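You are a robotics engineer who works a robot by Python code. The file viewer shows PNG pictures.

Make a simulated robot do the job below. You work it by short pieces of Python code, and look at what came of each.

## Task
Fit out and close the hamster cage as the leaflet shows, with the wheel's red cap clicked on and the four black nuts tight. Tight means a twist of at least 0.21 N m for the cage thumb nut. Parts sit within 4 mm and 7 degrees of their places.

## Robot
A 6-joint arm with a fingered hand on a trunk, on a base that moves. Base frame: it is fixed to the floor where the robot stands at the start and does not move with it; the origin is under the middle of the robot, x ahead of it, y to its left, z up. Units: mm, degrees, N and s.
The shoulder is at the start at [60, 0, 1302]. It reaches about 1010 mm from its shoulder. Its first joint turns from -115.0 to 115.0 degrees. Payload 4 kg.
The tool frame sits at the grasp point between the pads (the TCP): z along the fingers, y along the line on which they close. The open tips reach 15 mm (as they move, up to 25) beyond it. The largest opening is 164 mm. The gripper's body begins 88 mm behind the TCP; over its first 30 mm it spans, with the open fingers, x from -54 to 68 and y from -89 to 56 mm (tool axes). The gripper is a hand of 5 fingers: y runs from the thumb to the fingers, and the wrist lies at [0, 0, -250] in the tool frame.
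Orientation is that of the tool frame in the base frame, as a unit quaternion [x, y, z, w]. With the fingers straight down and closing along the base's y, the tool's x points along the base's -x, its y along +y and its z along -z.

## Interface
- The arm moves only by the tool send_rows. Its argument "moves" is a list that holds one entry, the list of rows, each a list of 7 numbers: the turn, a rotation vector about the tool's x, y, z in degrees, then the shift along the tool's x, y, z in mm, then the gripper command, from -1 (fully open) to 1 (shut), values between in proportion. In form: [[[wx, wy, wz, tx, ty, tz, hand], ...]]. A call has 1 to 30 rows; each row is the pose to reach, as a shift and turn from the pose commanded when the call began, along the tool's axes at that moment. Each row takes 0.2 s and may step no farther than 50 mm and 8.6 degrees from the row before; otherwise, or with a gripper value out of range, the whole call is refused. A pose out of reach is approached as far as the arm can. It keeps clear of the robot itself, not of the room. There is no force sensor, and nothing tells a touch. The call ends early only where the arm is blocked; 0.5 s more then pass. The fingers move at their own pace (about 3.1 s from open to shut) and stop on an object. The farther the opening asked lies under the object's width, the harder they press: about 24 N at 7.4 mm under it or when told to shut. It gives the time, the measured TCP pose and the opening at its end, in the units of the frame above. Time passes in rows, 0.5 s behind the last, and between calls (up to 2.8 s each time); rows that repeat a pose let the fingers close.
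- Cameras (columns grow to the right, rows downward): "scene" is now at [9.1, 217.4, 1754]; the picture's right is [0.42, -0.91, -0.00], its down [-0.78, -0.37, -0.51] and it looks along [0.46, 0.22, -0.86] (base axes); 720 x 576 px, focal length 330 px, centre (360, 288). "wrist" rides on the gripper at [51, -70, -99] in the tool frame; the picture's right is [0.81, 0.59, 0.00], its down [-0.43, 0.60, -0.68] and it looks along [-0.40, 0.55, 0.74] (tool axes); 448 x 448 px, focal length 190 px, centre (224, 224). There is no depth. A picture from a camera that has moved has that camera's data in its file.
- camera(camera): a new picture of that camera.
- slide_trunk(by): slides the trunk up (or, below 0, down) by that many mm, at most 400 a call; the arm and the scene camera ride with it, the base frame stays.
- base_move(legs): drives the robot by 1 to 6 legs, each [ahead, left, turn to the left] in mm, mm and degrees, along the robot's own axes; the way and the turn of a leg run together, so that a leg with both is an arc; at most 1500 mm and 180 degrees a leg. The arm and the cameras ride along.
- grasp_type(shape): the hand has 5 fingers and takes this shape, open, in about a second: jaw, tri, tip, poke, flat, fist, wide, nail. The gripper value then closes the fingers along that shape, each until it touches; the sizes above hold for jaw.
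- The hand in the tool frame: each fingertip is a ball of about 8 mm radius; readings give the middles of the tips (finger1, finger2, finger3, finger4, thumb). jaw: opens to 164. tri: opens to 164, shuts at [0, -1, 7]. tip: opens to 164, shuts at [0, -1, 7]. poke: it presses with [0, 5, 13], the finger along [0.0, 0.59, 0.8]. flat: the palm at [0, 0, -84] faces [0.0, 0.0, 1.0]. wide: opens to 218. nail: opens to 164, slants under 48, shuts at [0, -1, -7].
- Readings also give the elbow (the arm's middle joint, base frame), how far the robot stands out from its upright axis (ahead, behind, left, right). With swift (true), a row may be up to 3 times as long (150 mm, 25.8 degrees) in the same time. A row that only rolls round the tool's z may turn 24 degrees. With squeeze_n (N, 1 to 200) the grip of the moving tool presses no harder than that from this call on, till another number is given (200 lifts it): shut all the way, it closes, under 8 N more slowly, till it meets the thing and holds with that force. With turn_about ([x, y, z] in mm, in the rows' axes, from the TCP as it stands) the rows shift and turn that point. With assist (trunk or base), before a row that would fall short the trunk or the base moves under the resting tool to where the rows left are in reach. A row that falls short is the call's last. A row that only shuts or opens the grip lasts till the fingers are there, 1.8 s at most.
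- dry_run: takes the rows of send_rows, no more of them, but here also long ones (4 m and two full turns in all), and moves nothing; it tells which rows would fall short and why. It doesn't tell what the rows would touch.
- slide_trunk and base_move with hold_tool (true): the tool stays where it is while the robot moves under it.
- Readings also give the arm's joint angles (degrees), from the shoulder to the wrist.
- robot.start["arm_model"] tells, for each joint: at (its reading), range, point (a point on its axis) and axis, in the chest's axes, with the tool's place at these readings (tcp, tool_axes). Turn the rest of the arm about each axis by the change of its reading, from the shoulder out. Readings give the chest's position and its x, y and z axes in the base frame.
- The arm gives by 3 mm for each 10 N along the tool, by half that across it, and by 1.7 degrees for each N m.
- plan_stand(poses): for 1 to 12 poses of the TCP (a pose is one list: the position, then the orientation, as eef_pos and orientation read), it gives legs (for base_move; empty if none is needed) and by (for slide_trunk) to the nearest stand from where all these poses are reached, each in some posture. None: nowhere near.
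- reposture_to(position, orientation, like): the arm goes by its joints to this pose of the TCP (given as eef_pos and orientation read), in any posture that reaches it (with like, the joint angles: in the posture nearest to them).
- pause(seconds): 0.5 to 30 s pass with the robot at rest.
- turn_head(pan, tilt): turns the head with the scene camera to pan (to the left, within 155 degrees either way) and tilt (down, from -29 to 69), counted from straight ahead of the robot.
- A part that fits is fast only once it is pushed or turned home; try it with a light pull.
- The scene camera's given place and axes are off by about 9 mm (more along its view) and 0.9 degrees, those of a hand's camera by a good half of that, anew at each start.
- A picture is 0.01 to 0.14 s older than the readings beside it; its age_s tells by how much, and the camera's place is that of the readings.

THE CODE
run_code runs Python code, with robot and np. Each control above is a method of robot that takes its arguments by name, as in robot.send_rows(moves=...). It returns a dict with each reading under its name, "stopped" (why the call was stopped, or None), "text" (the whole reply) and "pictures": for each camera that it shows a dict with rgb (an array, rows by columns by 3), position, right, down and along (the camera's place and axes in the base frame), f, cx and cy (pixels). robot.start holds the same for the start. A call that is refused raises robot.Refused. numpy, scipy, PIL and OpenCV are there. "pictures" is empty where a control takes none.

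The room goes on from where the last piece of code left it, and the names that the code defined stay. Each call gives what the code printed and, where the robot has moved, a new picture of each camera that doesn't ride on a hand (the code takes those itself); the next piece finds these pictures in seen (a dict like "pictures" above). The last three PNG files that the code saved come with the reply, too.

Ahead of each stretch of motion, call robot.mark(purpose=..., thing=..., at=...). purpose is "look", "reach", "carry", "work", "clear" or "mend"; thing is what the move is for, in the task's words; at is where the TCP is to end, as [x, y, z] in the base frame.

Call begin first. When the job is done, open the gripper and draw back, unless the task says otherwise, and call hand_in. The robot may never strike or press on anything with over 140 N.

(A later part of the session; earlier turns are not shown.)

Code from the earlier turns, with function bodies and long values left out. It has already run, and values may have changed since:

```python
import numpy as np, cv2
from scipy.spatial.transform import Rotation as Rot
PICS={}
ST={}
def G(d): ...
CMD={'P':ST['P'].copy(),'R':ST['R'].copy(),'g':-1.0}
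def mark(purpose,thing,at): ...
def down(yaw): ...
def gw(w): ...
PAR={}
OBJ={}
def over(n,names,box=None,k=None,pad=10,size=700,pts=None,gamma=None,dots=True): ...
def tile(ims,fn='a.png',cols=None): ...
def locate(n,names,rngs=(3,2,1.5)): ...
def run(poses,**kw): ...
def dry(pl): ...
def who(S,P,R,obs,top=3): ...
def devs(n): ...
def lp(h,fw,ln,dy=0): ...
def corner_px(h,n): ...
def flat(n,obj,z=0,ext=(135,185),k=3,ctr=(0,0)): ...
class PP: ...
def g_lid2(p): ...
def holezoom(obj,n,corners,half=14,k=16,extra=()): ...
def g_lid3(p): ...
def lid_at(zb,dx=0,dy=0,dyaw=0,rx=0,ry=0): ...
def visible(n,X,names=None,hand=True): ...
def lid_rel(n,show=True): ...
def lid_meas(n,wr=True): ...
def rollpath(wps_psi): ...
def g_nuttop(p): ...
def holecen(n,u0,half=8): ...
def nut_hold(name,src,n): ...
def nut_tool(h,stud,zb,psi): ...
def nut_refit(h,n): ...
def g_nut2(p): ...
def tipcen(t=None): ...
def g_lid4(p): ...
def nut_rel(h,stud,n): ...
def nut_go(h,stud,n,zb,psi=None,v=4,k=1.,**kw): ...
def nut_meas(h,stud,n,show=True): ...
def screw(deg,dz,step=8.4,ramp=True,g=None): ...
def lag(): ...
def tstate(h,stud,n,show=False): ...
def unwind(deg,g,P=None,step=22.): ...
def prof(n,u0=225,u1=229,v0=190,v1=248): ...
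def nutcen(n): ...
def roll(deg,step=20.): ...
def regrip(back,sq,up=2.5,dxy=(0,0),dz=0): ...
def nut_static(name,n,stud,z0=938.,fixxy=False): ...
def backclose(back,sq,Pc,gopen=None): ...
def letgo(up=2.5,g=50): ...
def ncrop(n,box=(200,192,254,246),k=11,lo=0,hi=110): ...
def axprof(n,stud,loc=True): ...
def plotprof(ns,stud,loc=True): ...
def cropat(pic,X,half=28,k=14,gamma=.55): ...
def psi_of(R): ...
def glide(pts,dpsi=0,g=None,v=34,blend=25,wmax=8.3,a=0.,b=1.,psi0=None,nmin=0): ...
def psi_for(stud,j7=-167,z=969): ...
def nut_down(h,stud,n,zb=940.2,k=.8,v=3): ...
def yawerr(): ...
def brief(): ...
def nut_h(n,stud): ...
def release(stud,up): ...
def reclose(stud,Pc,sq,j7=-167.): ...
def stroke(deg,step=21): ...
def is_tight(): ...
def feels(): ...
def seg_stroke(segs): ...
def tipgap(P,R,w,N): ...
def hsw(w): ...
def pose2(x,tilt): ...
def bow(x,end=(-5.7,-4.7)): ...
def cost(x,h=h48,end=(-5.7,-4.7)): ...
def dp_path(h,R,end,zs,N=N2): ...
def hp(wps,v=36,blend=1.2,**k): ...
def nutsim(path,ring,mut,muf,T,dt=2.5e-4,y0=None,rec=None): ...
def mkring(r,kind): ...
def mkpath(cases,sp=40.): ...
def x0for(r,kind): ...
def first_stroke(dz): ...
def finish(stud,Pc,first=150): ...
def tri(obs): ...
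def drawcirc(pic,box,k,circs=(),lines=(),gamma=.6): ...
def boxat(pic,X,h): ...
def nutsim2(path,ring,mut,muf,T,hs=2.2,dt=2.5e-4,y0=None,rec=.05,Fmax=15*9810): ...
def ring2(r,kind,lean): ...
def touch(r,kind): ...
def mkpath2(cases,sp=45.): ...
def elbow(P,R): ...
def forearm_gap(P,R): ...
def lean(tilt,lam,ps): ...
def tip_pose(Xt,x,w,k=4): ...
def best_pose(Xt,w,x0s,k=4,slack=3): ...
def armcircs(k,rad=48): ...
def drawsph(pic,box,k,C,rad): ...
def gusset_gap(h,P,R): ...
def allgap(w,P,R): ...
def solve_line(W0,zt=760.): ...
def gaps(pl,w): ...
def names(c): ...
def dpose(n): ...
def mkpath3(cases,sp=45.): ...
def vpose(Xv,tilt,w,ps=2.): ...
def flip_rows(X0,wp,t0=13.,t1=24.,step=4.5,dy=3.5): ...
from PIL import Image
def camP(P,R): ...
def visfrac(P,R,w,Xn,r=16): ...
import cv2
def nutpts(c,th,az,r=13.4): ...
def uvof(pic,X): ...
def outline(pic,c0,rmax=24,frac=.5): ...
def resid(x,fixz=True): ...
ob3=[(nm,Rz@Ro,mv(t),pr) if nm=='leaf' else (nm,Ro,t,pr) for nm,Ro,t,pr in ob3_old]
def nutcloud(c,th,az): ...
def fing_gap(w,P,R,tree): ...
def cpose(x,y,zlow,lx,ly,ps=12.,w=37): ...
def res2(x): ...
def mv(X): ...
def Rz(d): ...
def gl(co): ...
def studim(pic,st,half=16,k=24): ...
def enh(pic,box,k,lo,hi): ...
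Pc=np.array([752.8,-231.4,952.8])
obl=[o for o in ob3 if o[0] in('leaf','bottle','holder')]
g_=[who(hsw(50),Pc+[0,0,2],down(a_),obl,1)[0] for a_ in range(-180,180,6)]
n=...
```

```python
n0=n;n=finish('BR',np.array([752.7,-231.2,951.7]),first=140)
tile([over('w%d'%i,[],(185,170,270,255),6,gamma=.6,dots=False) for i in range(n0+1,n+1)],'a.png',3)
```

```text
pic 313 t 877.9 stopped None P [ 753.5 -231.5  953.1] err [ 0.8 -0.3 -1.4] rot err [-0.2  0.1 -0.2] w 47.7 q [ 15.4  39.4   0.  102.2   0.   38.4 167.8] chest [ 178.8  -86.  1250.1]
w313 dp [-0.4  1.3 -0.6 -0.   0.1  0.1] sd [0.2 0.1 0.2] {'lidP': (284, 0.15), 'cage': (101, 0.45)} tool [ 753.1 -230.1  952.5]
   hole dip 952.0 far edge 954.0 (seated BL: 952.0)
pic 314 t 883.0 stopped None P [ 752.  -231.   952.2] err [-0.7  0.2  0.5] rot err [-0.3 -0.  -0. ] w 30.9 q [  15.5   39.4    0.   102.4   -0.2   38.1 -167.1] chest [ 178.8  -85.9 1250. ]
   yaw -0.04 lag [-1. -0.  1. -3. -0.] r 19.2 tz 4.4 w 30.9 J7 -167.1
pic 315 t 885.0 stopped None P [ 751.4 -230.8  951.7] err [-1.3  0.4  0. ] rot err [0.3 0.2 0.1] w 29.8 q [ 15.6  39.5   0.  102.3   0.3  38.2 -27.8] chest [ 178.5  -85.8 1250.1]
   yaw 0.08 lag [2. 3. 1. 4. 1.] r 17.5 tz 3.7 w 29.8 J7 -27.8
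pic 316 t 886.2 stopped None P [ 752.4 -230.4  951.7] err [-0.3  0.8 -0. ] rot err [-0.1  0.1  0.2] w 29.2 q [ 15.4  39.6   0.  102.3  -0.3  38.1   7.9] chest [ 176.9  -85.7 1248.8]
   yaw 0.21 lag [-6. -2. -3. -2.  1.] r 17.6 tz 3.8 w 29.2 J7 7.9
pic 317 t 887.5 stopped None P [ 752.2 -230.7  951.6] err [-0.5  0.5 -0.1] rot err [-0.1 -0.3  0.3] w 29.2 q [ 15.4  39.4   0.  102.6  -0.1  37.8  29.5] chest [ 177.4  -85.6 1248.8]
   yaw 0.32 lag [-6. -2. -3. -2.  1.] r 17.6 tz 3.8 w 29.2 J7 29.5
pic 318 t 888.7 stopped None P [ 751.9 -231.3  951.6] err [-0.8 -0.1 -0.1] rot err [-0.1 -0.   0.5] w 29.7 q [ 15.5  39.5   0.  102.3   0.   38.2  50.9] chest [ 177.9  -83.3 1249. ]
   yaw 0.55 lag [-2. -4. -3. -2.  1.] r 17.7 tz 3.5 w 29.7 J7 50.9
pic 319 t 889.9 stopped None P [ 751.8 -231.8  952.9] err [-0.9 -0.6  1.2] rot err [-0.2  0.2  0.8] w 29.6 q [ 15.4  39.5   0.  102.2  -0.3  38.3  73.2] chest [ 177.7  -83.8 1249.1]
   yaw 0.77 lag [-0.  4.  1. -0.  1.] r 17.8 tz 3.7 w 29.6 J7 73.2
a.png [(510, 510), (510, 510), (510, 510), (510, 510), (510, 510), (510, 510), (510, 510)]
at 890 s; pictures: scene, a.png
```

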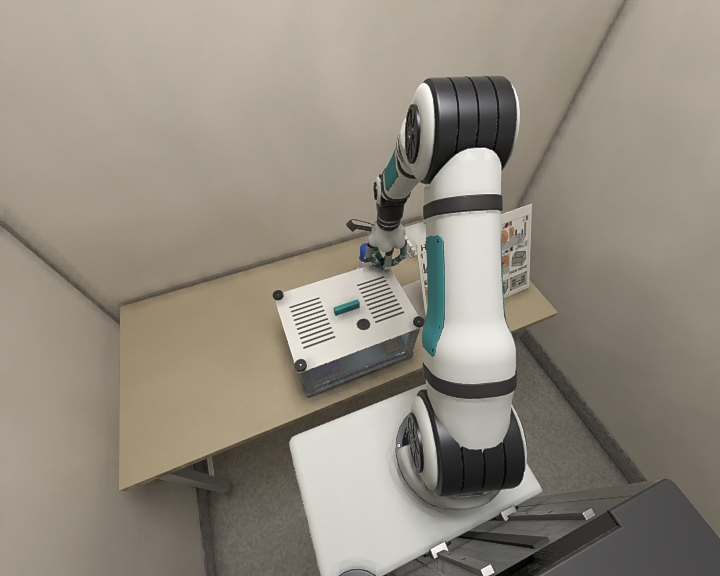

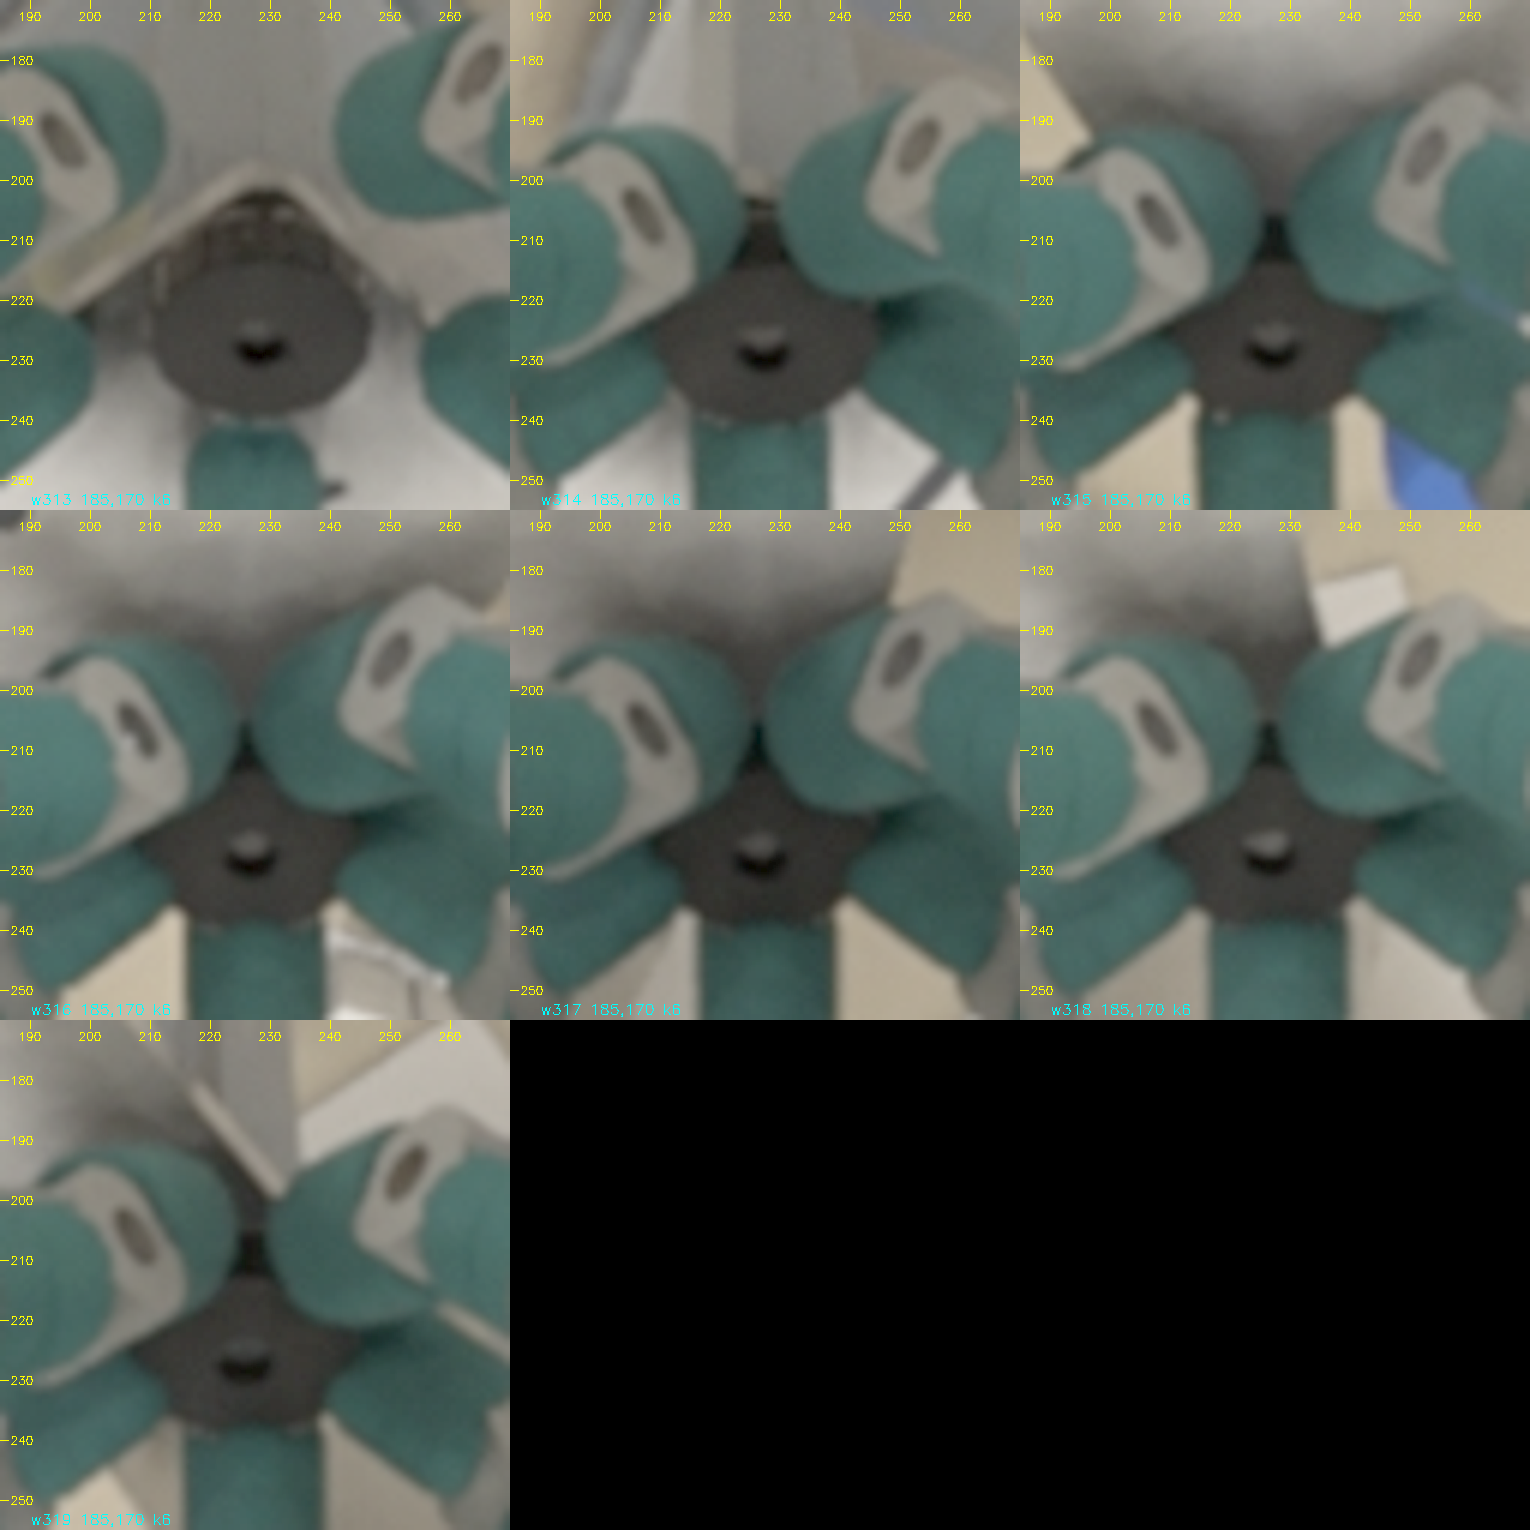

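```python
def yw(i):
    p_=PICS['w%d'%i];return np.degrees(Rot.from_matrix(p_['R']@p_['cmdR'].T).as_rotvec())[2]
def lg(i):
    t=np.array(PICS['w%d'%i]['tips']);a=np.degrees(np.arctan2(t[:,1],t[:,0]))-np.array([-18,54,126,198,-90]);return ((a+180)%360-180).round(0)
for i in list(range(203,225))+[238,239,240]+list(range(242,249))+list(range(274,280))+list(range(314,320)):
    if 'w%d'%i in PICS: print(i,'J7 %.0f'%PICS['w%d'%i]['q'][6],'yaw %.2f'%yw(i),lg(i),'r %.1f'%tipcen(np.array(PICS['w%d'%i]['tips']))[1])
```

```text
203 J7 -164 yaw 0.23 [-1.  2.  2. -0.  3.] r 19.2
204 J7 1 yaw 0.17 [-1.  1. -3. -0.  0.] r 19.6
205 J7 166 yaw -0.11 [-1.  3. -3. -0. -1.] r 19.5
206 J7 166 yaw -0.00 [ 0.  0. -0.  0.  1.] r 27.1
207 J7 -164 yaw 0.23 [-1. -1. -0. -1. -0.] r 19.3
208 J7 166 yaw -0.00 [-0. -0.  0. -4. -4.] r 16.3
209 J7 166 yaw 0.11 [-1. -1.  0.  1.  0.] r 22.5
210 J7 166 yaw 0.24 [-2.  1. -1.  1. -0.] r 32.7
211 J7 -164 yaw 0.07 [-0. -2. -0.  2.  1.] r 19.8
212 J7 -44 yaw 0.02 [ 1.  2. -1.  2.  1.] r 19.7
213 J7 164 yaw -0.10 [-0.  0.  1.  2.  1.] r 19.6
214 J7 163 yaw 0.13 [-0. -1.  3.  0. -1.] r 22.8
215 J7 163 yaw 0.13 [ 0.  0.  1.  1. -1.] r 32.1
216 J7 -164 yaw -0.03 [ 4.  1.  1. -0. -1.] r 18.6
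217 J7 -44 yaw 0.14 [ 3.  0.  1. -0. -1.] r 18.9
218 J7 163 yaw 0.37 [76. 72. 63. 36. -2.] r 17.7
219 J7 163 yaw 0.13 [-0. -0.  0.  2. -0.] r 33.2
220 J7 33 yaw 0.08 [ 2.  1. -1.  1. -1.] r 21.1
221 J7 33 yaw 0.08 [ 1.  3. -0.  2. -1.] r 19.4
222 J7 62 yaw 0.81 [-10. -14. -18.  -3.  -1.] r 19.0
223 J7 63 yaw 0.09 [ 1. -0.  1. -2. -1.] r 33.5
224 J7 -105 yaw -0.18 [ 1. -1.  1. -0. -1.] r 30.1
238 J7 -168 yaw 0.07 [-1.  1. -0.  1.  1.] r 20.3
239 J7 53 yaw -0.09 [-1.  1. -2.  0.  1.] r 19.7
240 J7 168 yaw -0.09 [-2.  1. -2.  3.  1.] r 19.7
242 J7 -168 yaw 0.06 [-1.  2.  1.  0.  0.] r 19.4
243 J7 -98 yaw -0.13 [2. 3. 3. 0. 0.] r 19.6
244 J7 -54 yaw 0.24 [-2. -0. -1. -2. -4.] r 19.2
245 J7 -8 yaw -0.09 [-2. -0. -1. -2. -4.] r 19.2
246 J7 38 yaw 0.27 [-7. -9. -3. -1. -1.] r 18.9
247 J7 60 yaw 0.67 [-5. -9. -3. -1. -1.] r 18.9
248 J7 79 yaw 0.79 [-5. -0. -1.  5. -1.] r 18.8
274 J7 -167 yaw 0.06 [-2.  1. -2. -2. -0.] r 19.5
275 J7 -17 yaw 0.06 [-2. -4. -2. -5.  1.] r 18.9
276 J7 18 yaw 0.12 [-1. -3. -5. -1.  1.] r 17.5
277 J7 52 yaw 0.06 [-13. -17. -15. -10.   1.] r 16.4
278 J7 74 yaw 0.75 [  6. -14.  -9.  -8.   1.] r 16.9
279 J7 75 yaw 0.25 [ 1. -2. -1. -1. -1.] r 33.0
314 J7 -167 yaw -0.07 [-1. -0.  1. -3. -0.] r 19.2
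315 J7 -28 yaw 0.12 [2. 3. 1. 4. 1.] r 17.5
316 J7 8 yaw 0.23 [-6. -2. -3. -2.  1.] r 17.6
317 J7 30 yaw 0.30 [-6. -2. -3. -2.  1.] r 17.6
318 J7 51 yaw 0.64 [-2. -4. -3. -2.  1.] r 17.7
319 J7 73 yaw 0.77 [-0.  4.  1. -0.  1.] r 17.8
at 890 s; pictures: none, as the robot has not moved
```

```python
P0=CMD['P']+[0,0,2];R0=CMD['R'].copy()
mark('clear','third black nut',P0)
n=run([(P0,R0,gw(20)),(P0,R0,gw(56))]);print(tipcen(),ST['w'],yawerr());nut_h(n,'BR')
tile([over('w%d'%n,[],(185,170,270,255),9,gamma=.6,dots=False),over('w%d'%n,['bottle','holder'],(0,0,448,448),2,gamma=.8)],'a.png',2)
print({k_:round(float(v_),2) for k_,v_ in PAR.items() if k_.startswith(('bottle','holder'))})
```

```text
pic 320 t 891.5 stopped None P [ 752.5 -232.2  954.6] err [-0.2 -1.   0.9] rot err [-0.3  0.1  0. ] w 56.1 q [ 15.5  39.3   0.  102.1  -0.4  38.6  73.9] chest [ 177.8  -83.9 1249.1]
(array([ 0.1, -0.9]), np.float64(35.31660399029485)) 56.1 0.02464316364254535
w320 dp [-0.1  0.6 -1.  -0.   0.1 -0. ] sd [0.1 0.1 0.1] {'lidP': (501, 0.16), 'cage': (93, 0.76)} tool [ 752.4 -231.6  953.7]
   hole dip 952.0 far edge 953.9 (seated BL: 952.0)
a.png [(765, 765), (896, 896)]
{'bottleB.x': 883.0, 'bottleB.y': -232.0, 'bottleB.z': 739.43, 'bottleB.rx': 0.0, 'bottleB.ry': 0.0, 'bottleB.rz': 0.0, 'holder.x': 883.79, 'holder.y': -231.66, 'holder.rx': 0.0, 'holder.ry': 0.0, 'holder.rz': 0.0, 'holder.br': 33.52, 'holder.bh': 3.7, 'holder.h': 83.1, 'holder.r': 22.96, 'bottle.z': 813.36, 'bottle.rx': 0.0, 'bottle.ry': 0.0, 'bottle.rz': 0.0, 'bottle.h': 59.36, 'bottle.r': 21.02}
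at 892 s; pictures: scene, a.png
```

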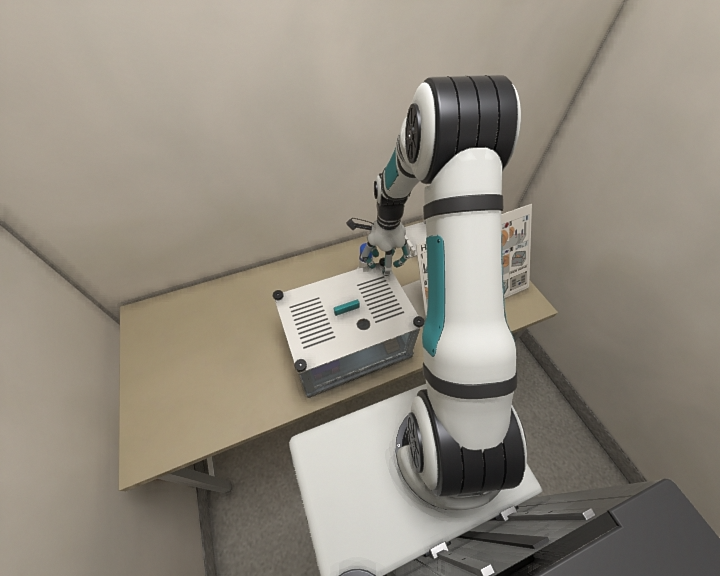

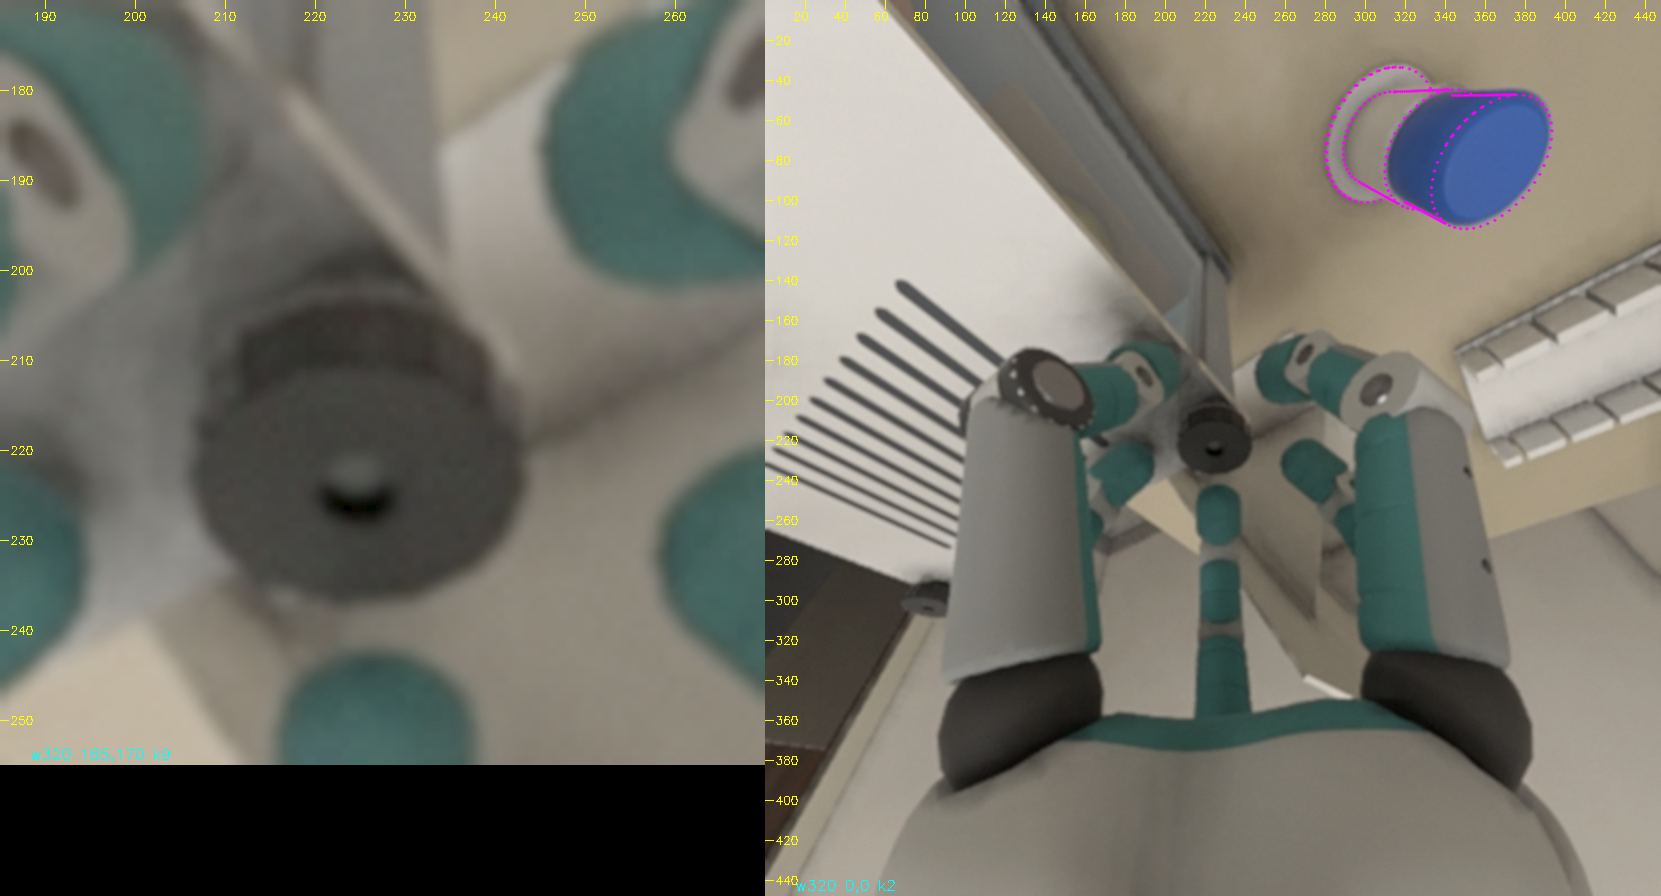

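```python
BX=np.array([883.8,-231.7]);ps_=psi_of(CMD['R']);print(ps_)
pl=hp([(752.7,-231.3,982,ps_,58,.6),(850,-231.7,982,ps_,62),(BX[0],BX[1],925,ps_,62),(BX[0],BX[1],885,ps_,62,.7),(BX[0],BX[1],856,ps_,58,.4)],v=30,blend=1.)
gaps(pl,62);print(dry(pl));print([tuple(np.round(p[0]).astype(int)) for p in pl])
```

```text
270.6
min gap 6.4 ('lidP', 3) row 0 of 14 [6, 18, 26, 29, 33, 44, 49, 50, 31, 17, 12, 11, 11, 11]
dry: ['every row is in reach']
True
[(np.int64(753), np.int64(-231), np.int64(958)), (np.int64(754), np.int64(-231), np.int64(970)), (np.int64(766), np.int64(-231), np.int64(979)), (np.int64(790), np.int64(-231), np.int64(982)), (np.int64(819), np.int64(-232), np.int64(982)), (np.int64(844), np.int64(-232), np.int64(976)), (np.int64(863), np.int64(-232), np.int64(959)), (np.int64(876), np.int64(-232), np.int64(936)), (np.int64(883), np.int64(-232), np.int64(914)), (np.int64(884), np.int64(-232), np.int64(894)), (np.int64(884), np.int64(-232), np.int64(879)), (np.int64(884), np.int64(-232), np.int64(867)), (np.int64(884), np.int64(-232), np.int64(859)), (np.int64(884), np.int64(-232), np.int64(856))]
at 892 s; pictures: scene
```

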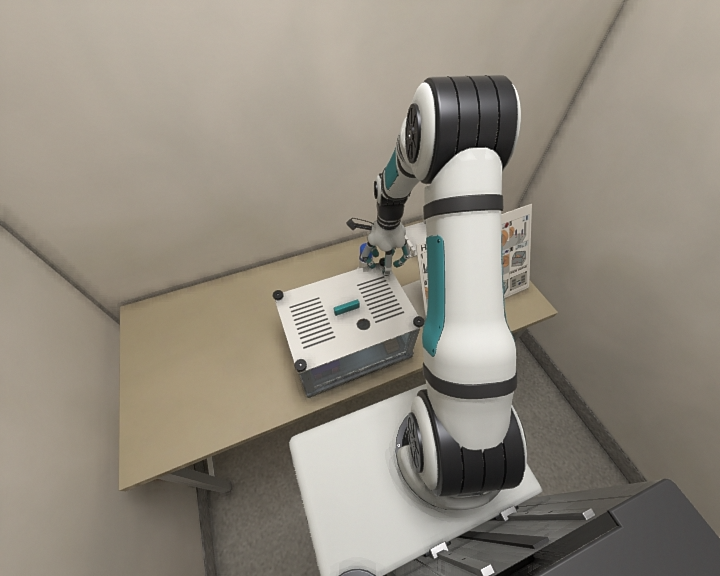

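```python
mark('reach','water bottle',[BX[0],BX[1],856])
n=run(pl);locate(n,['holder','cage'],rngs=(3,2,1.5))
tile([over('w%d'%n,['bottle','holder'],(0,0,448,448),2,gamma=.8)],'a.png');print(np.round(ST['tips'],1))
```

```text
pic 321 t 894.8 stopped None P [ 884.1 -230.9  856.7] err [0.3 0.8 0.7] rot err [ 0.  -0.2  0. ] w 57.3 q [12.4 66.4  0.  66.5  0.2 46.9 76.6] chest [ 178.5  -85.8 1248.8]
w321 dp [-1.6 -0.7 -1.   0.   0.  -0. ] sd [0.1 0.1 0.2] {'holder': (88, 0.39), 'cage': (86, 0.24)} tool [ 882.5 -231.5  855.7]
a.png [(896, 896)]
[[ 35.  -11.9   6.4]
 [ 21.7  29.4   6.1]
 [-21.7  29.3   6.1]
 [-35.7 -10.9   6.6]
 [  0.1 -37.3   7.1]]
at 895 s; pictures: scene, a.png
```

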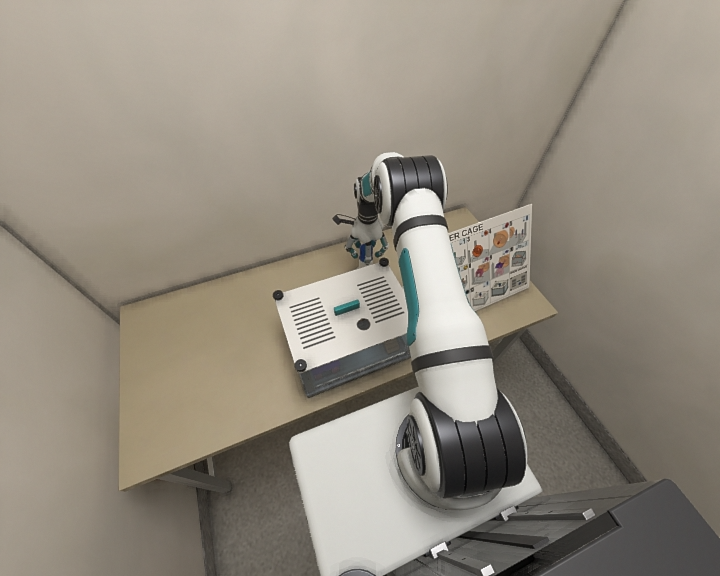

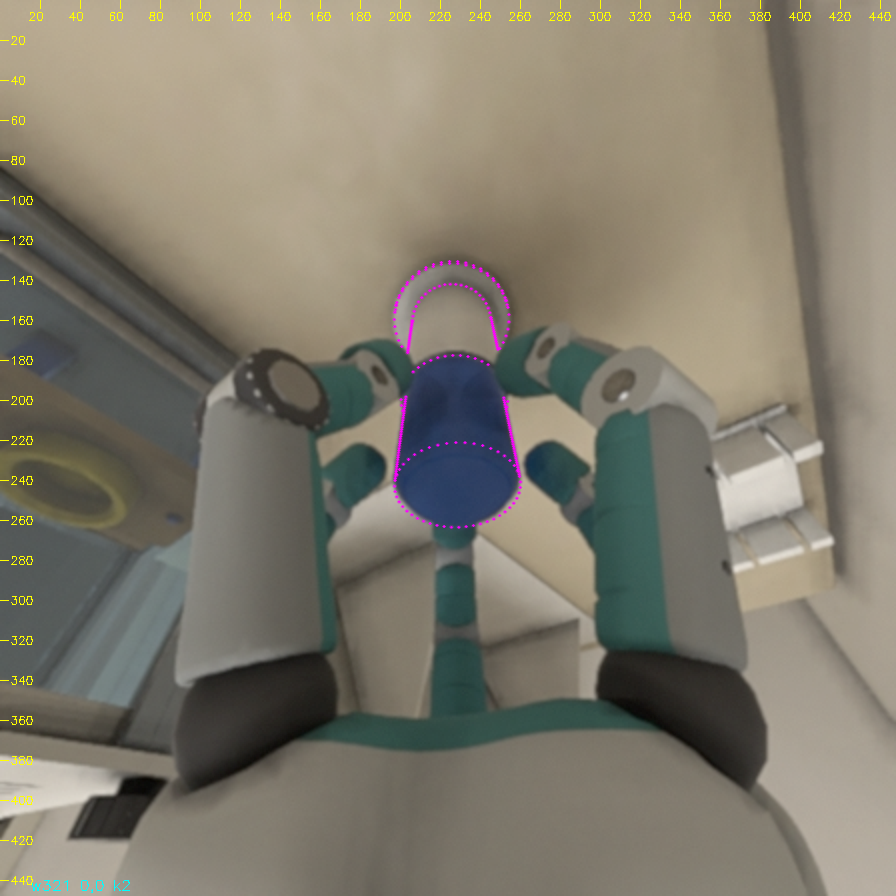

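```python
P1=CMD['P']+[1.0,-.2,0];R1=CMD['R'].copy()
n=run([(P1,R1,gw(50)),(P1,R1,gw(42)),(P1,R1,gw(32))],squeeze_n=10);print(np.round(ST['tips'],1),tipcen(),ST['w'])
locate(n,['holder','cage'],rngs=(3,2,1.5))
sb=np.array([751.5,-230.4,936.85])
tile([drawcirc('w%d'%n,(20,370,110,440),10,circs=[(sb,7),(sb+[0,0,4],13.3),(sb+[0,0,14],13.3)],gamma=.6),over('w%d'%n,['bottle','holder'],(140,110,320,290),5,gamma=.7)],'a.png',2)
```

```text
pic 322 t 896.2 stopped None P [ 885.5 -229.5  856. ] err [ 0.7  2.4 -0. ] rot err [ 0.1 -0.3  0. ] w 44.8 q [12.4 66.6  0.  66.2  0.2 47.  76.6] chest [ 178.6  -85.8 1248.8]
[[ 26.7  -7.8   4.5]
 [ 16.8  22.3   4.8]
 [-15.5  23.3   4.7]
 [-25.6  -8.4   5.1]
 [ -0.1 -26.8   5.2]] (array([0.3, 0.6]), np.float64(27.48925558604186)) 44.8
w322 dp [-2.2 -1.  -1.1 -0.   0.1  0.1] sd [0.2 0.1 0.3] {'holder': (83, 0.42), 'cage': (87, 0.19)} tool [ 883.4 -230.5  854.9]
a.png [(900, 700), (900, 900)]
at 896 s; pictures: scene, a.png
```

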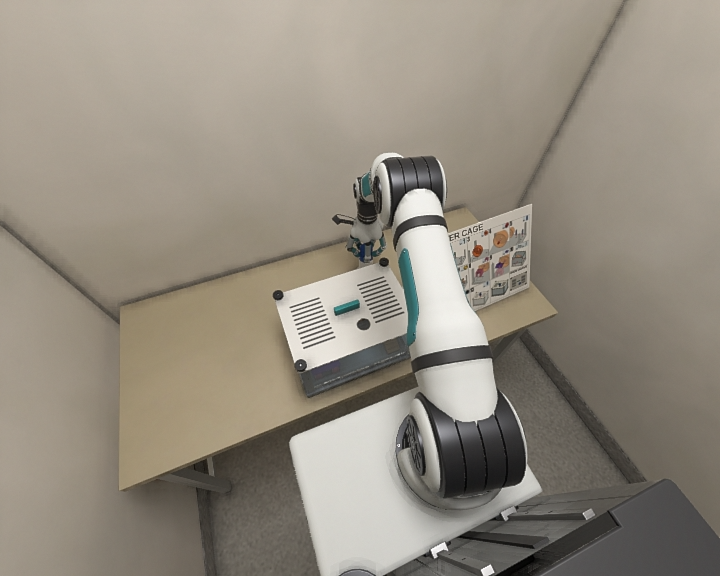

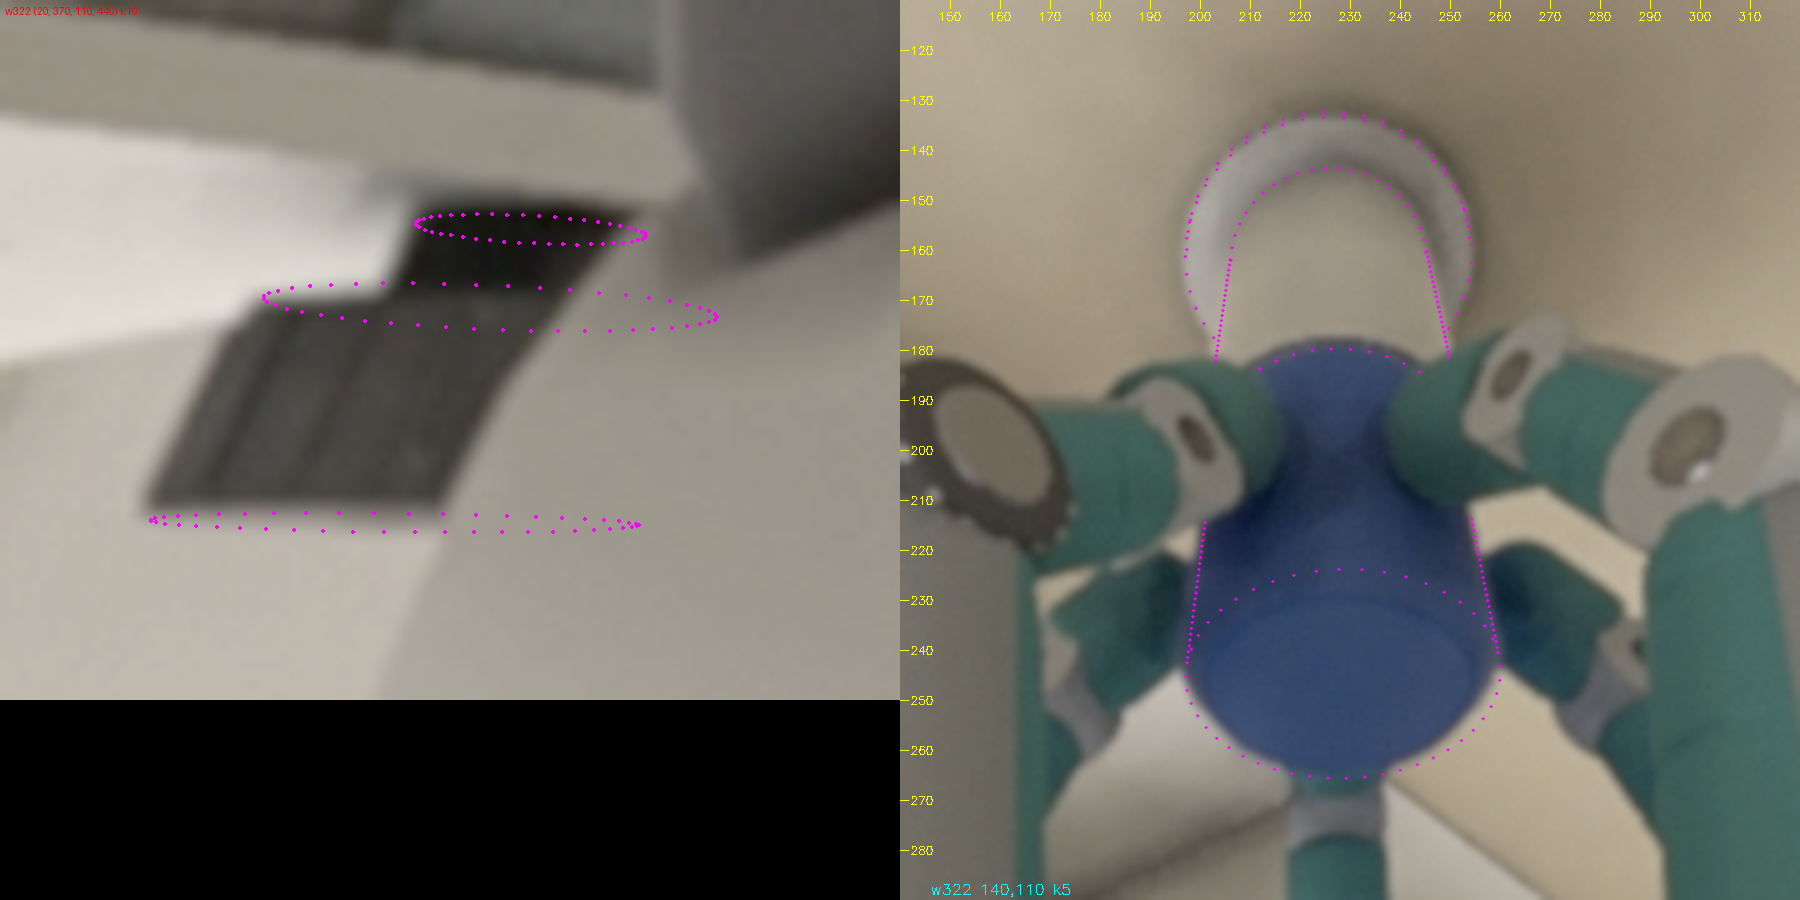

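```python
P0=CMD['P']+[0,.5,0];R0=CMD['R'].copy()
mark('carry','water bottle',[587.4,-101.1,970])
n=run([(P0+[0,0,z_],R0,CMD['g']) for z_ in (2,6,12,20,28,34,37)]);print(np.round(ST['tips'],1),tipcen(),ST['w'])
locate(n,['cage','lidP'],rngs=(3,2,1.5))
tile([over('w%d'%n,['holder'],(140,90,320,290),5,gamma=.7),over('s%d'%n,[],(330,200,410,290),11,gamma=1,dots=False)],'a.png',2)
```

```text
pic 323 t 897.9 stopped None P [ 884.6 -232.2  893.3] err [-0.2 -0.8  0.3] rot err [ 0.1 -0.1  0.1] w 44.9 q [12.5 62.3  0.  68.3  0.2 49.1 76.5] chest [ 178.5  -85.8 1248.8]
[[ 26.7  -7.8   4.5]
 [ 16.8  22.3   4.8]
 [-15.5  23.3   4.7]
 [-26.9  -8.8   5. ]
 [ -0.1 -26.8   5.2]] (array([-0.2,  0.4]), np.float64(27.768194565480723)) 44.9
w323 dp [-0.9  0.6 -1.   0.  -0.1 -0. ] sd [0.3 0.4 0.1] {'cage': (69, 0.16), 'lidP': (154, 0.41)} tool [ 883.6 -231.6  892.4]
a.png [(900, 1000), (880, 990)]
at 898 s; pictures: scene, a.png
```

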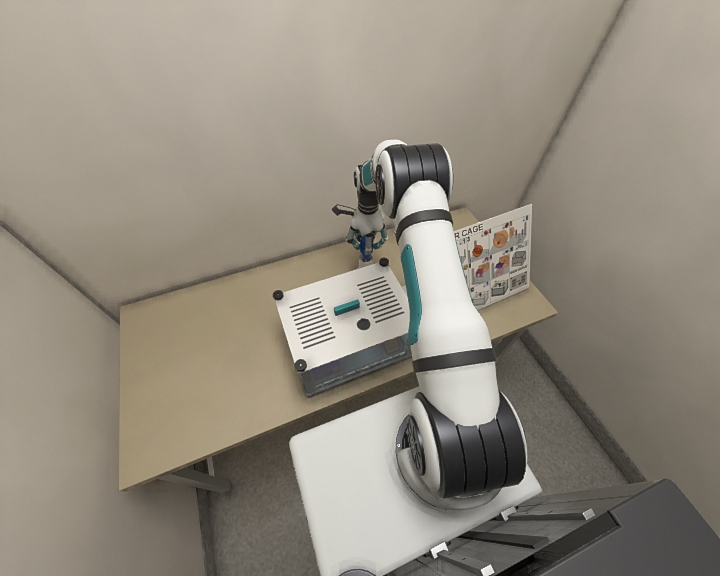

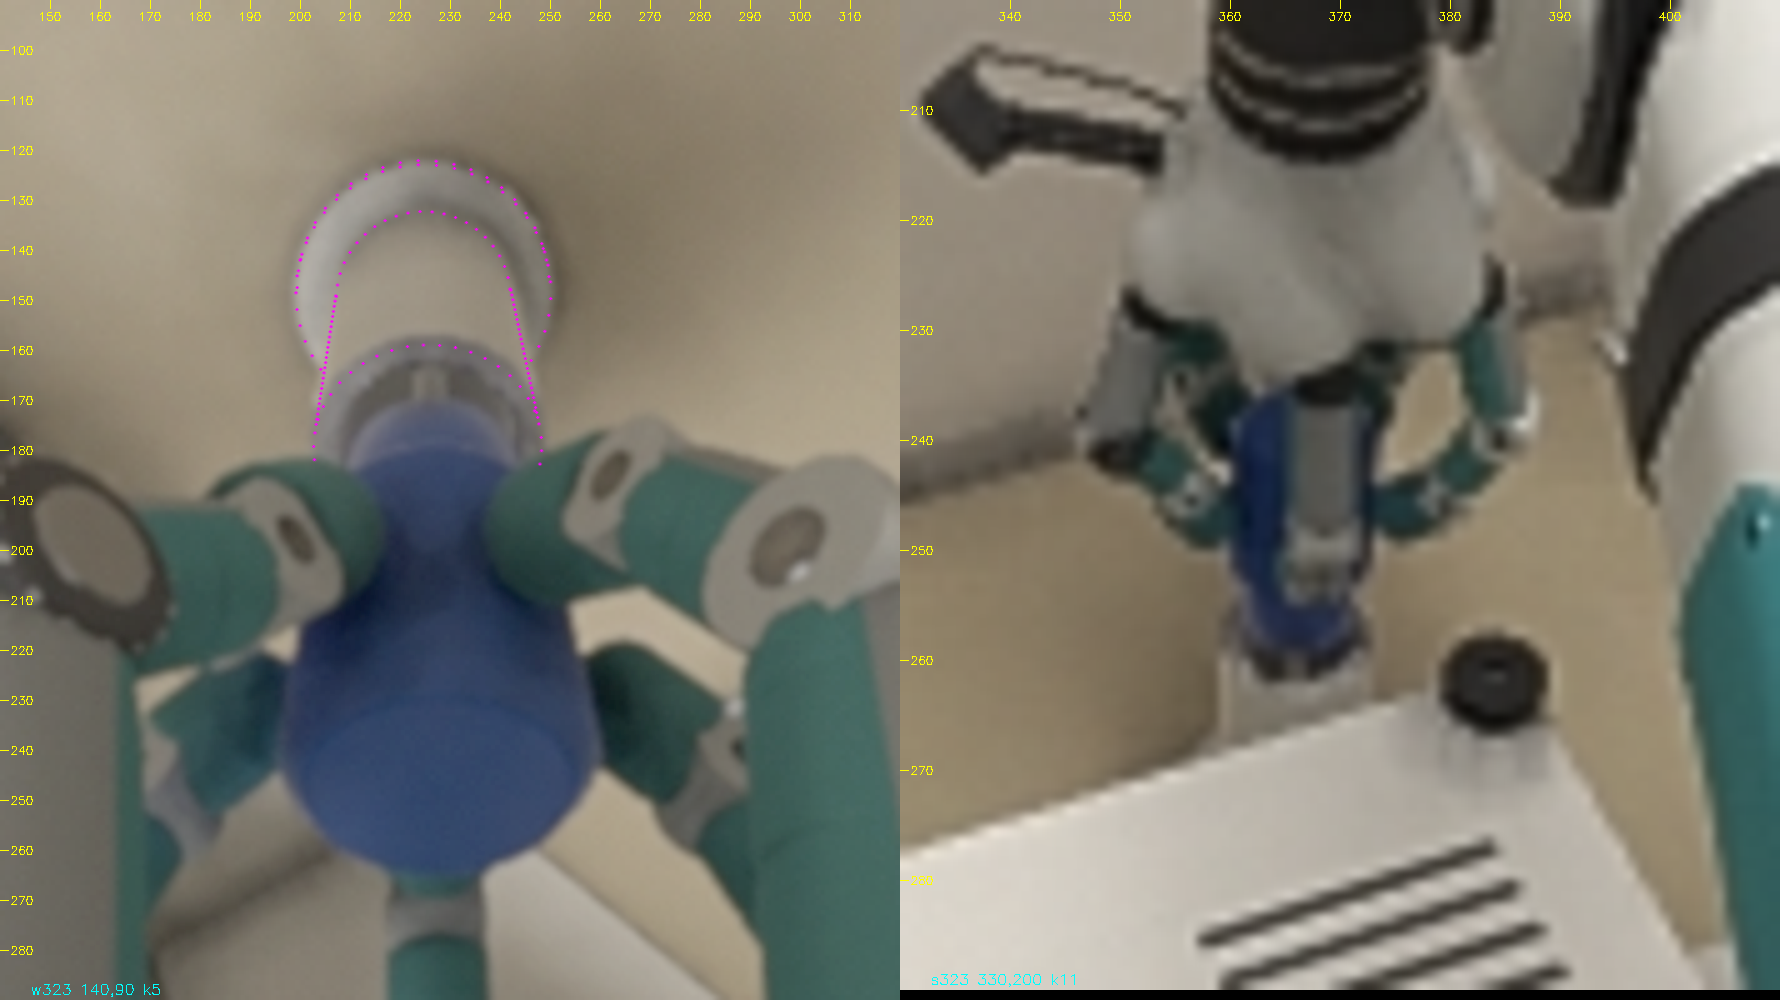

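```python
print({k_:round(float(v_),2) for k_,v_ in PAR.items() if k_.startswith('lidP')})
HO=np.array(OBJ['lidP'].W([-55.33,-25.04,0],G('w323')));print(HO)
x0,y0=CMD['P'][:2]
pl=glide([(x0,y0,960,.75),(x0-6,y0+3,1045),(800,-196,1086),(660,-133,1088),(HO[0]+3,HO[1]-1,1084,.8),(HO[0],HO[1],1068,.45)],290-270.6,v=30,blend=1.3,a=.35,b=.9)
gaps(pl,40);print(dry(pl));print([tuple(int(round(q_)) for q_ in p[0]) for p in pl])
```

```text
{'lidP.x': 642.39, 'lidP.y': -75.3, 'lidP.z': 936.86, 'lidP.rx': -0.01, 'lidP.ry': -0.0, 'lidP.rz': 0.01}
[ 587.4 -101.1  936.9]
min gap 12.9 ('bottle', 3) row 0 of 21 [13, 28, 50, 74, 89, 105, 115, 116, 114, 116, 120, 128, 128, 118, 112, 110, 110, 107, 104, 98, 95]
dry: ['every row is in reach']
True
[(885, -231, 898), (885, -231, 914), (885, -231, 937), (884, -231, 961), (883, -230, 987), (880, -229, 1015), (870, -225, 1039), (853, -218, 1057), (830, -208, 1070), (805, -198, 1080), (779, -187, 1085), (753, -175, 1087), (726, -163, 1087), (699, -151, 1087), (674, -139, 1088), (650, -128, 1087), (627, -119, 1086), (608, -110, 1084), (593, -103, 1079), (588, -101, 1071), (587, -101, 1068)]
at 898 s; pictures: scene
```

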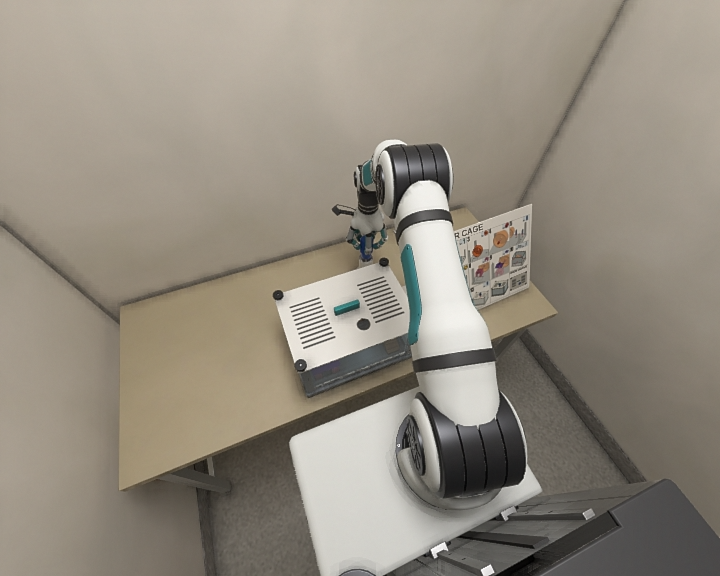

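```python
mark('carry','water bottle',[HO[0],HO[1],970])
n=run(pl);print(np.round(ST['tips'],1),tipcen(),ST['w'])
locate(n,['cage','lidP'],rngs=(3,2,1.5))
g_=G('w%d'%n);Pt=PICS['w%d'%n]['Peef'] if False else None
tile([over('w%d'%n,['lidP'],(140,90,320,290),5,gamma=.7),over('s%d'%n,[],(310,240,410,350),9,gamma=1,dots=False)],'a.png',2)
```

```text
pic 324 t 902.9 stopped None P [ 585.9 -100.6 1068.9] err [-1.6  0.5  0.9] rot err [-0.3 -0.1 -0. ] w 32.1 q [  2.1   2.8   0.  136.4  -0.4  40.7  68. ] chest [ 176.1  -84.9 1249.2]
[[ 23.7  -6.7   7.1]
 [ 14.9  18.9   6.9]
 [-14.3  19.8   6.3]
 [-23.   -7.    6. ]
 [  0.8 -23.8   5.8]] (array([0.1, 0.2]), np.float64(24.193696229416716)) 32.1
w324 dp [-0.2 -0.9 -1.  -0.  -0.1 -0.1] sd [0.1 0.1 0.1] {'lidP': (593, 0.1)} tool [ 585.7 -101.5 1067.9]
a.png [(900, 1000), (900, 990)]
at 903 s; pictures: scene, a.png
```

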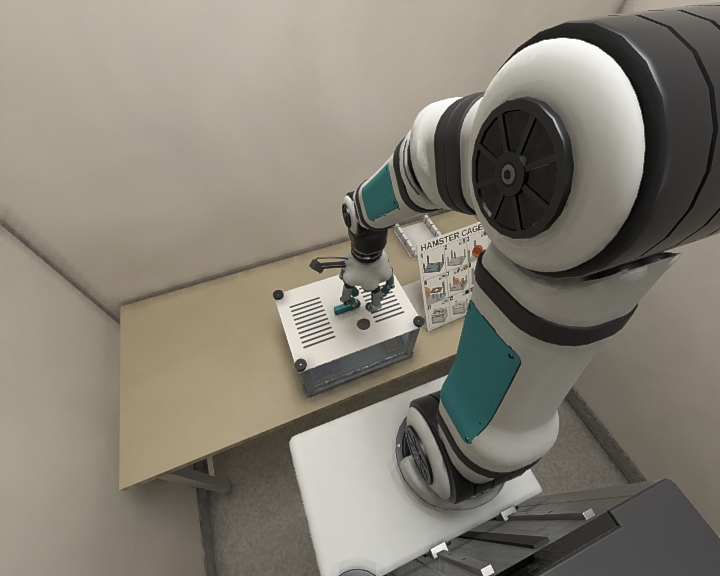

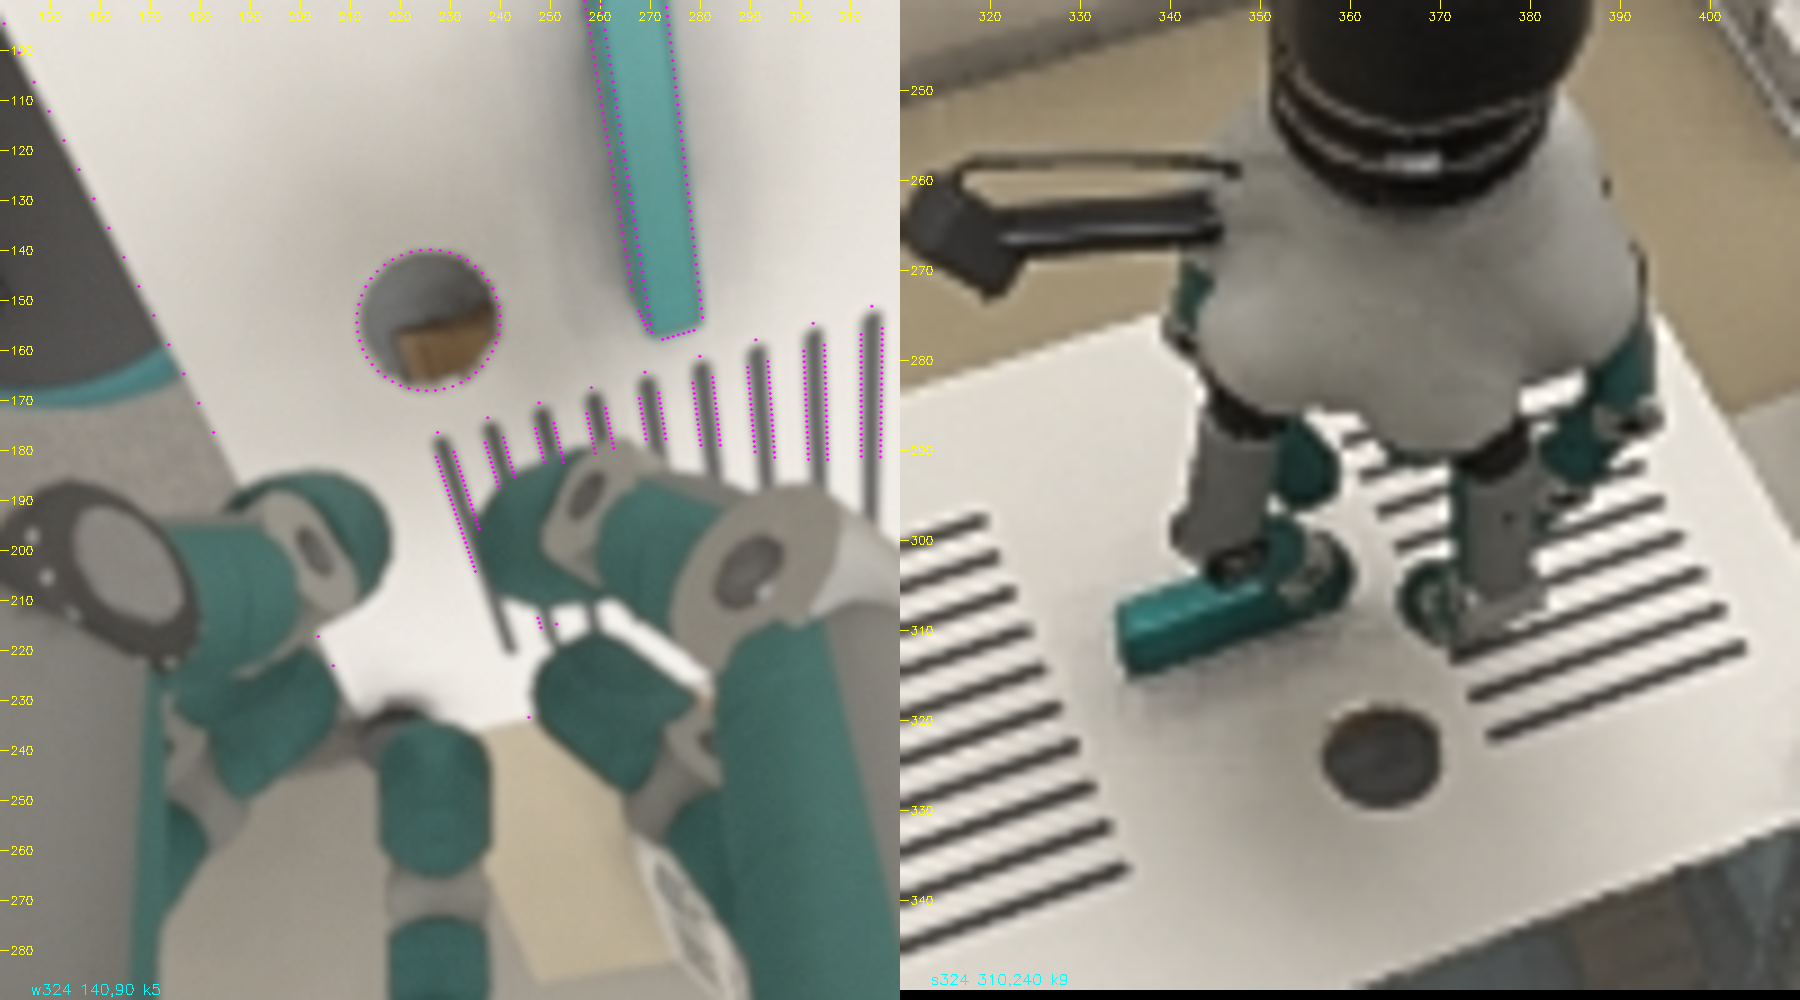

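```python
Image.fromarray(PICS['w324']['rgb']).resize((1120,1120),Image.BICUBIC).save('a.png')
Image.fromarray(PICS['s324']['rgb']).resize((1440,1152),Image.BICUBIC).save('b.png')
for pic in ('w324','s324'):
    im_=PICS[pic]['rgb'].astype(int);m_=((im_[...,2]-im_[...,0]>25)&(im_[...,2]-im_[...,1]>18)).astype(np.uint8)
    nn,lab,st_,cen=cv2.connectedComponentsWithStats(m_);print(pic,[(np.round(cen[i]),st_[i,4]) for i in range(1,nn)])
```

```text
w324 [(array([388., 100.]), np.int32(270))]
s324 []
at 903 s; pictures: a.png, b.png
```

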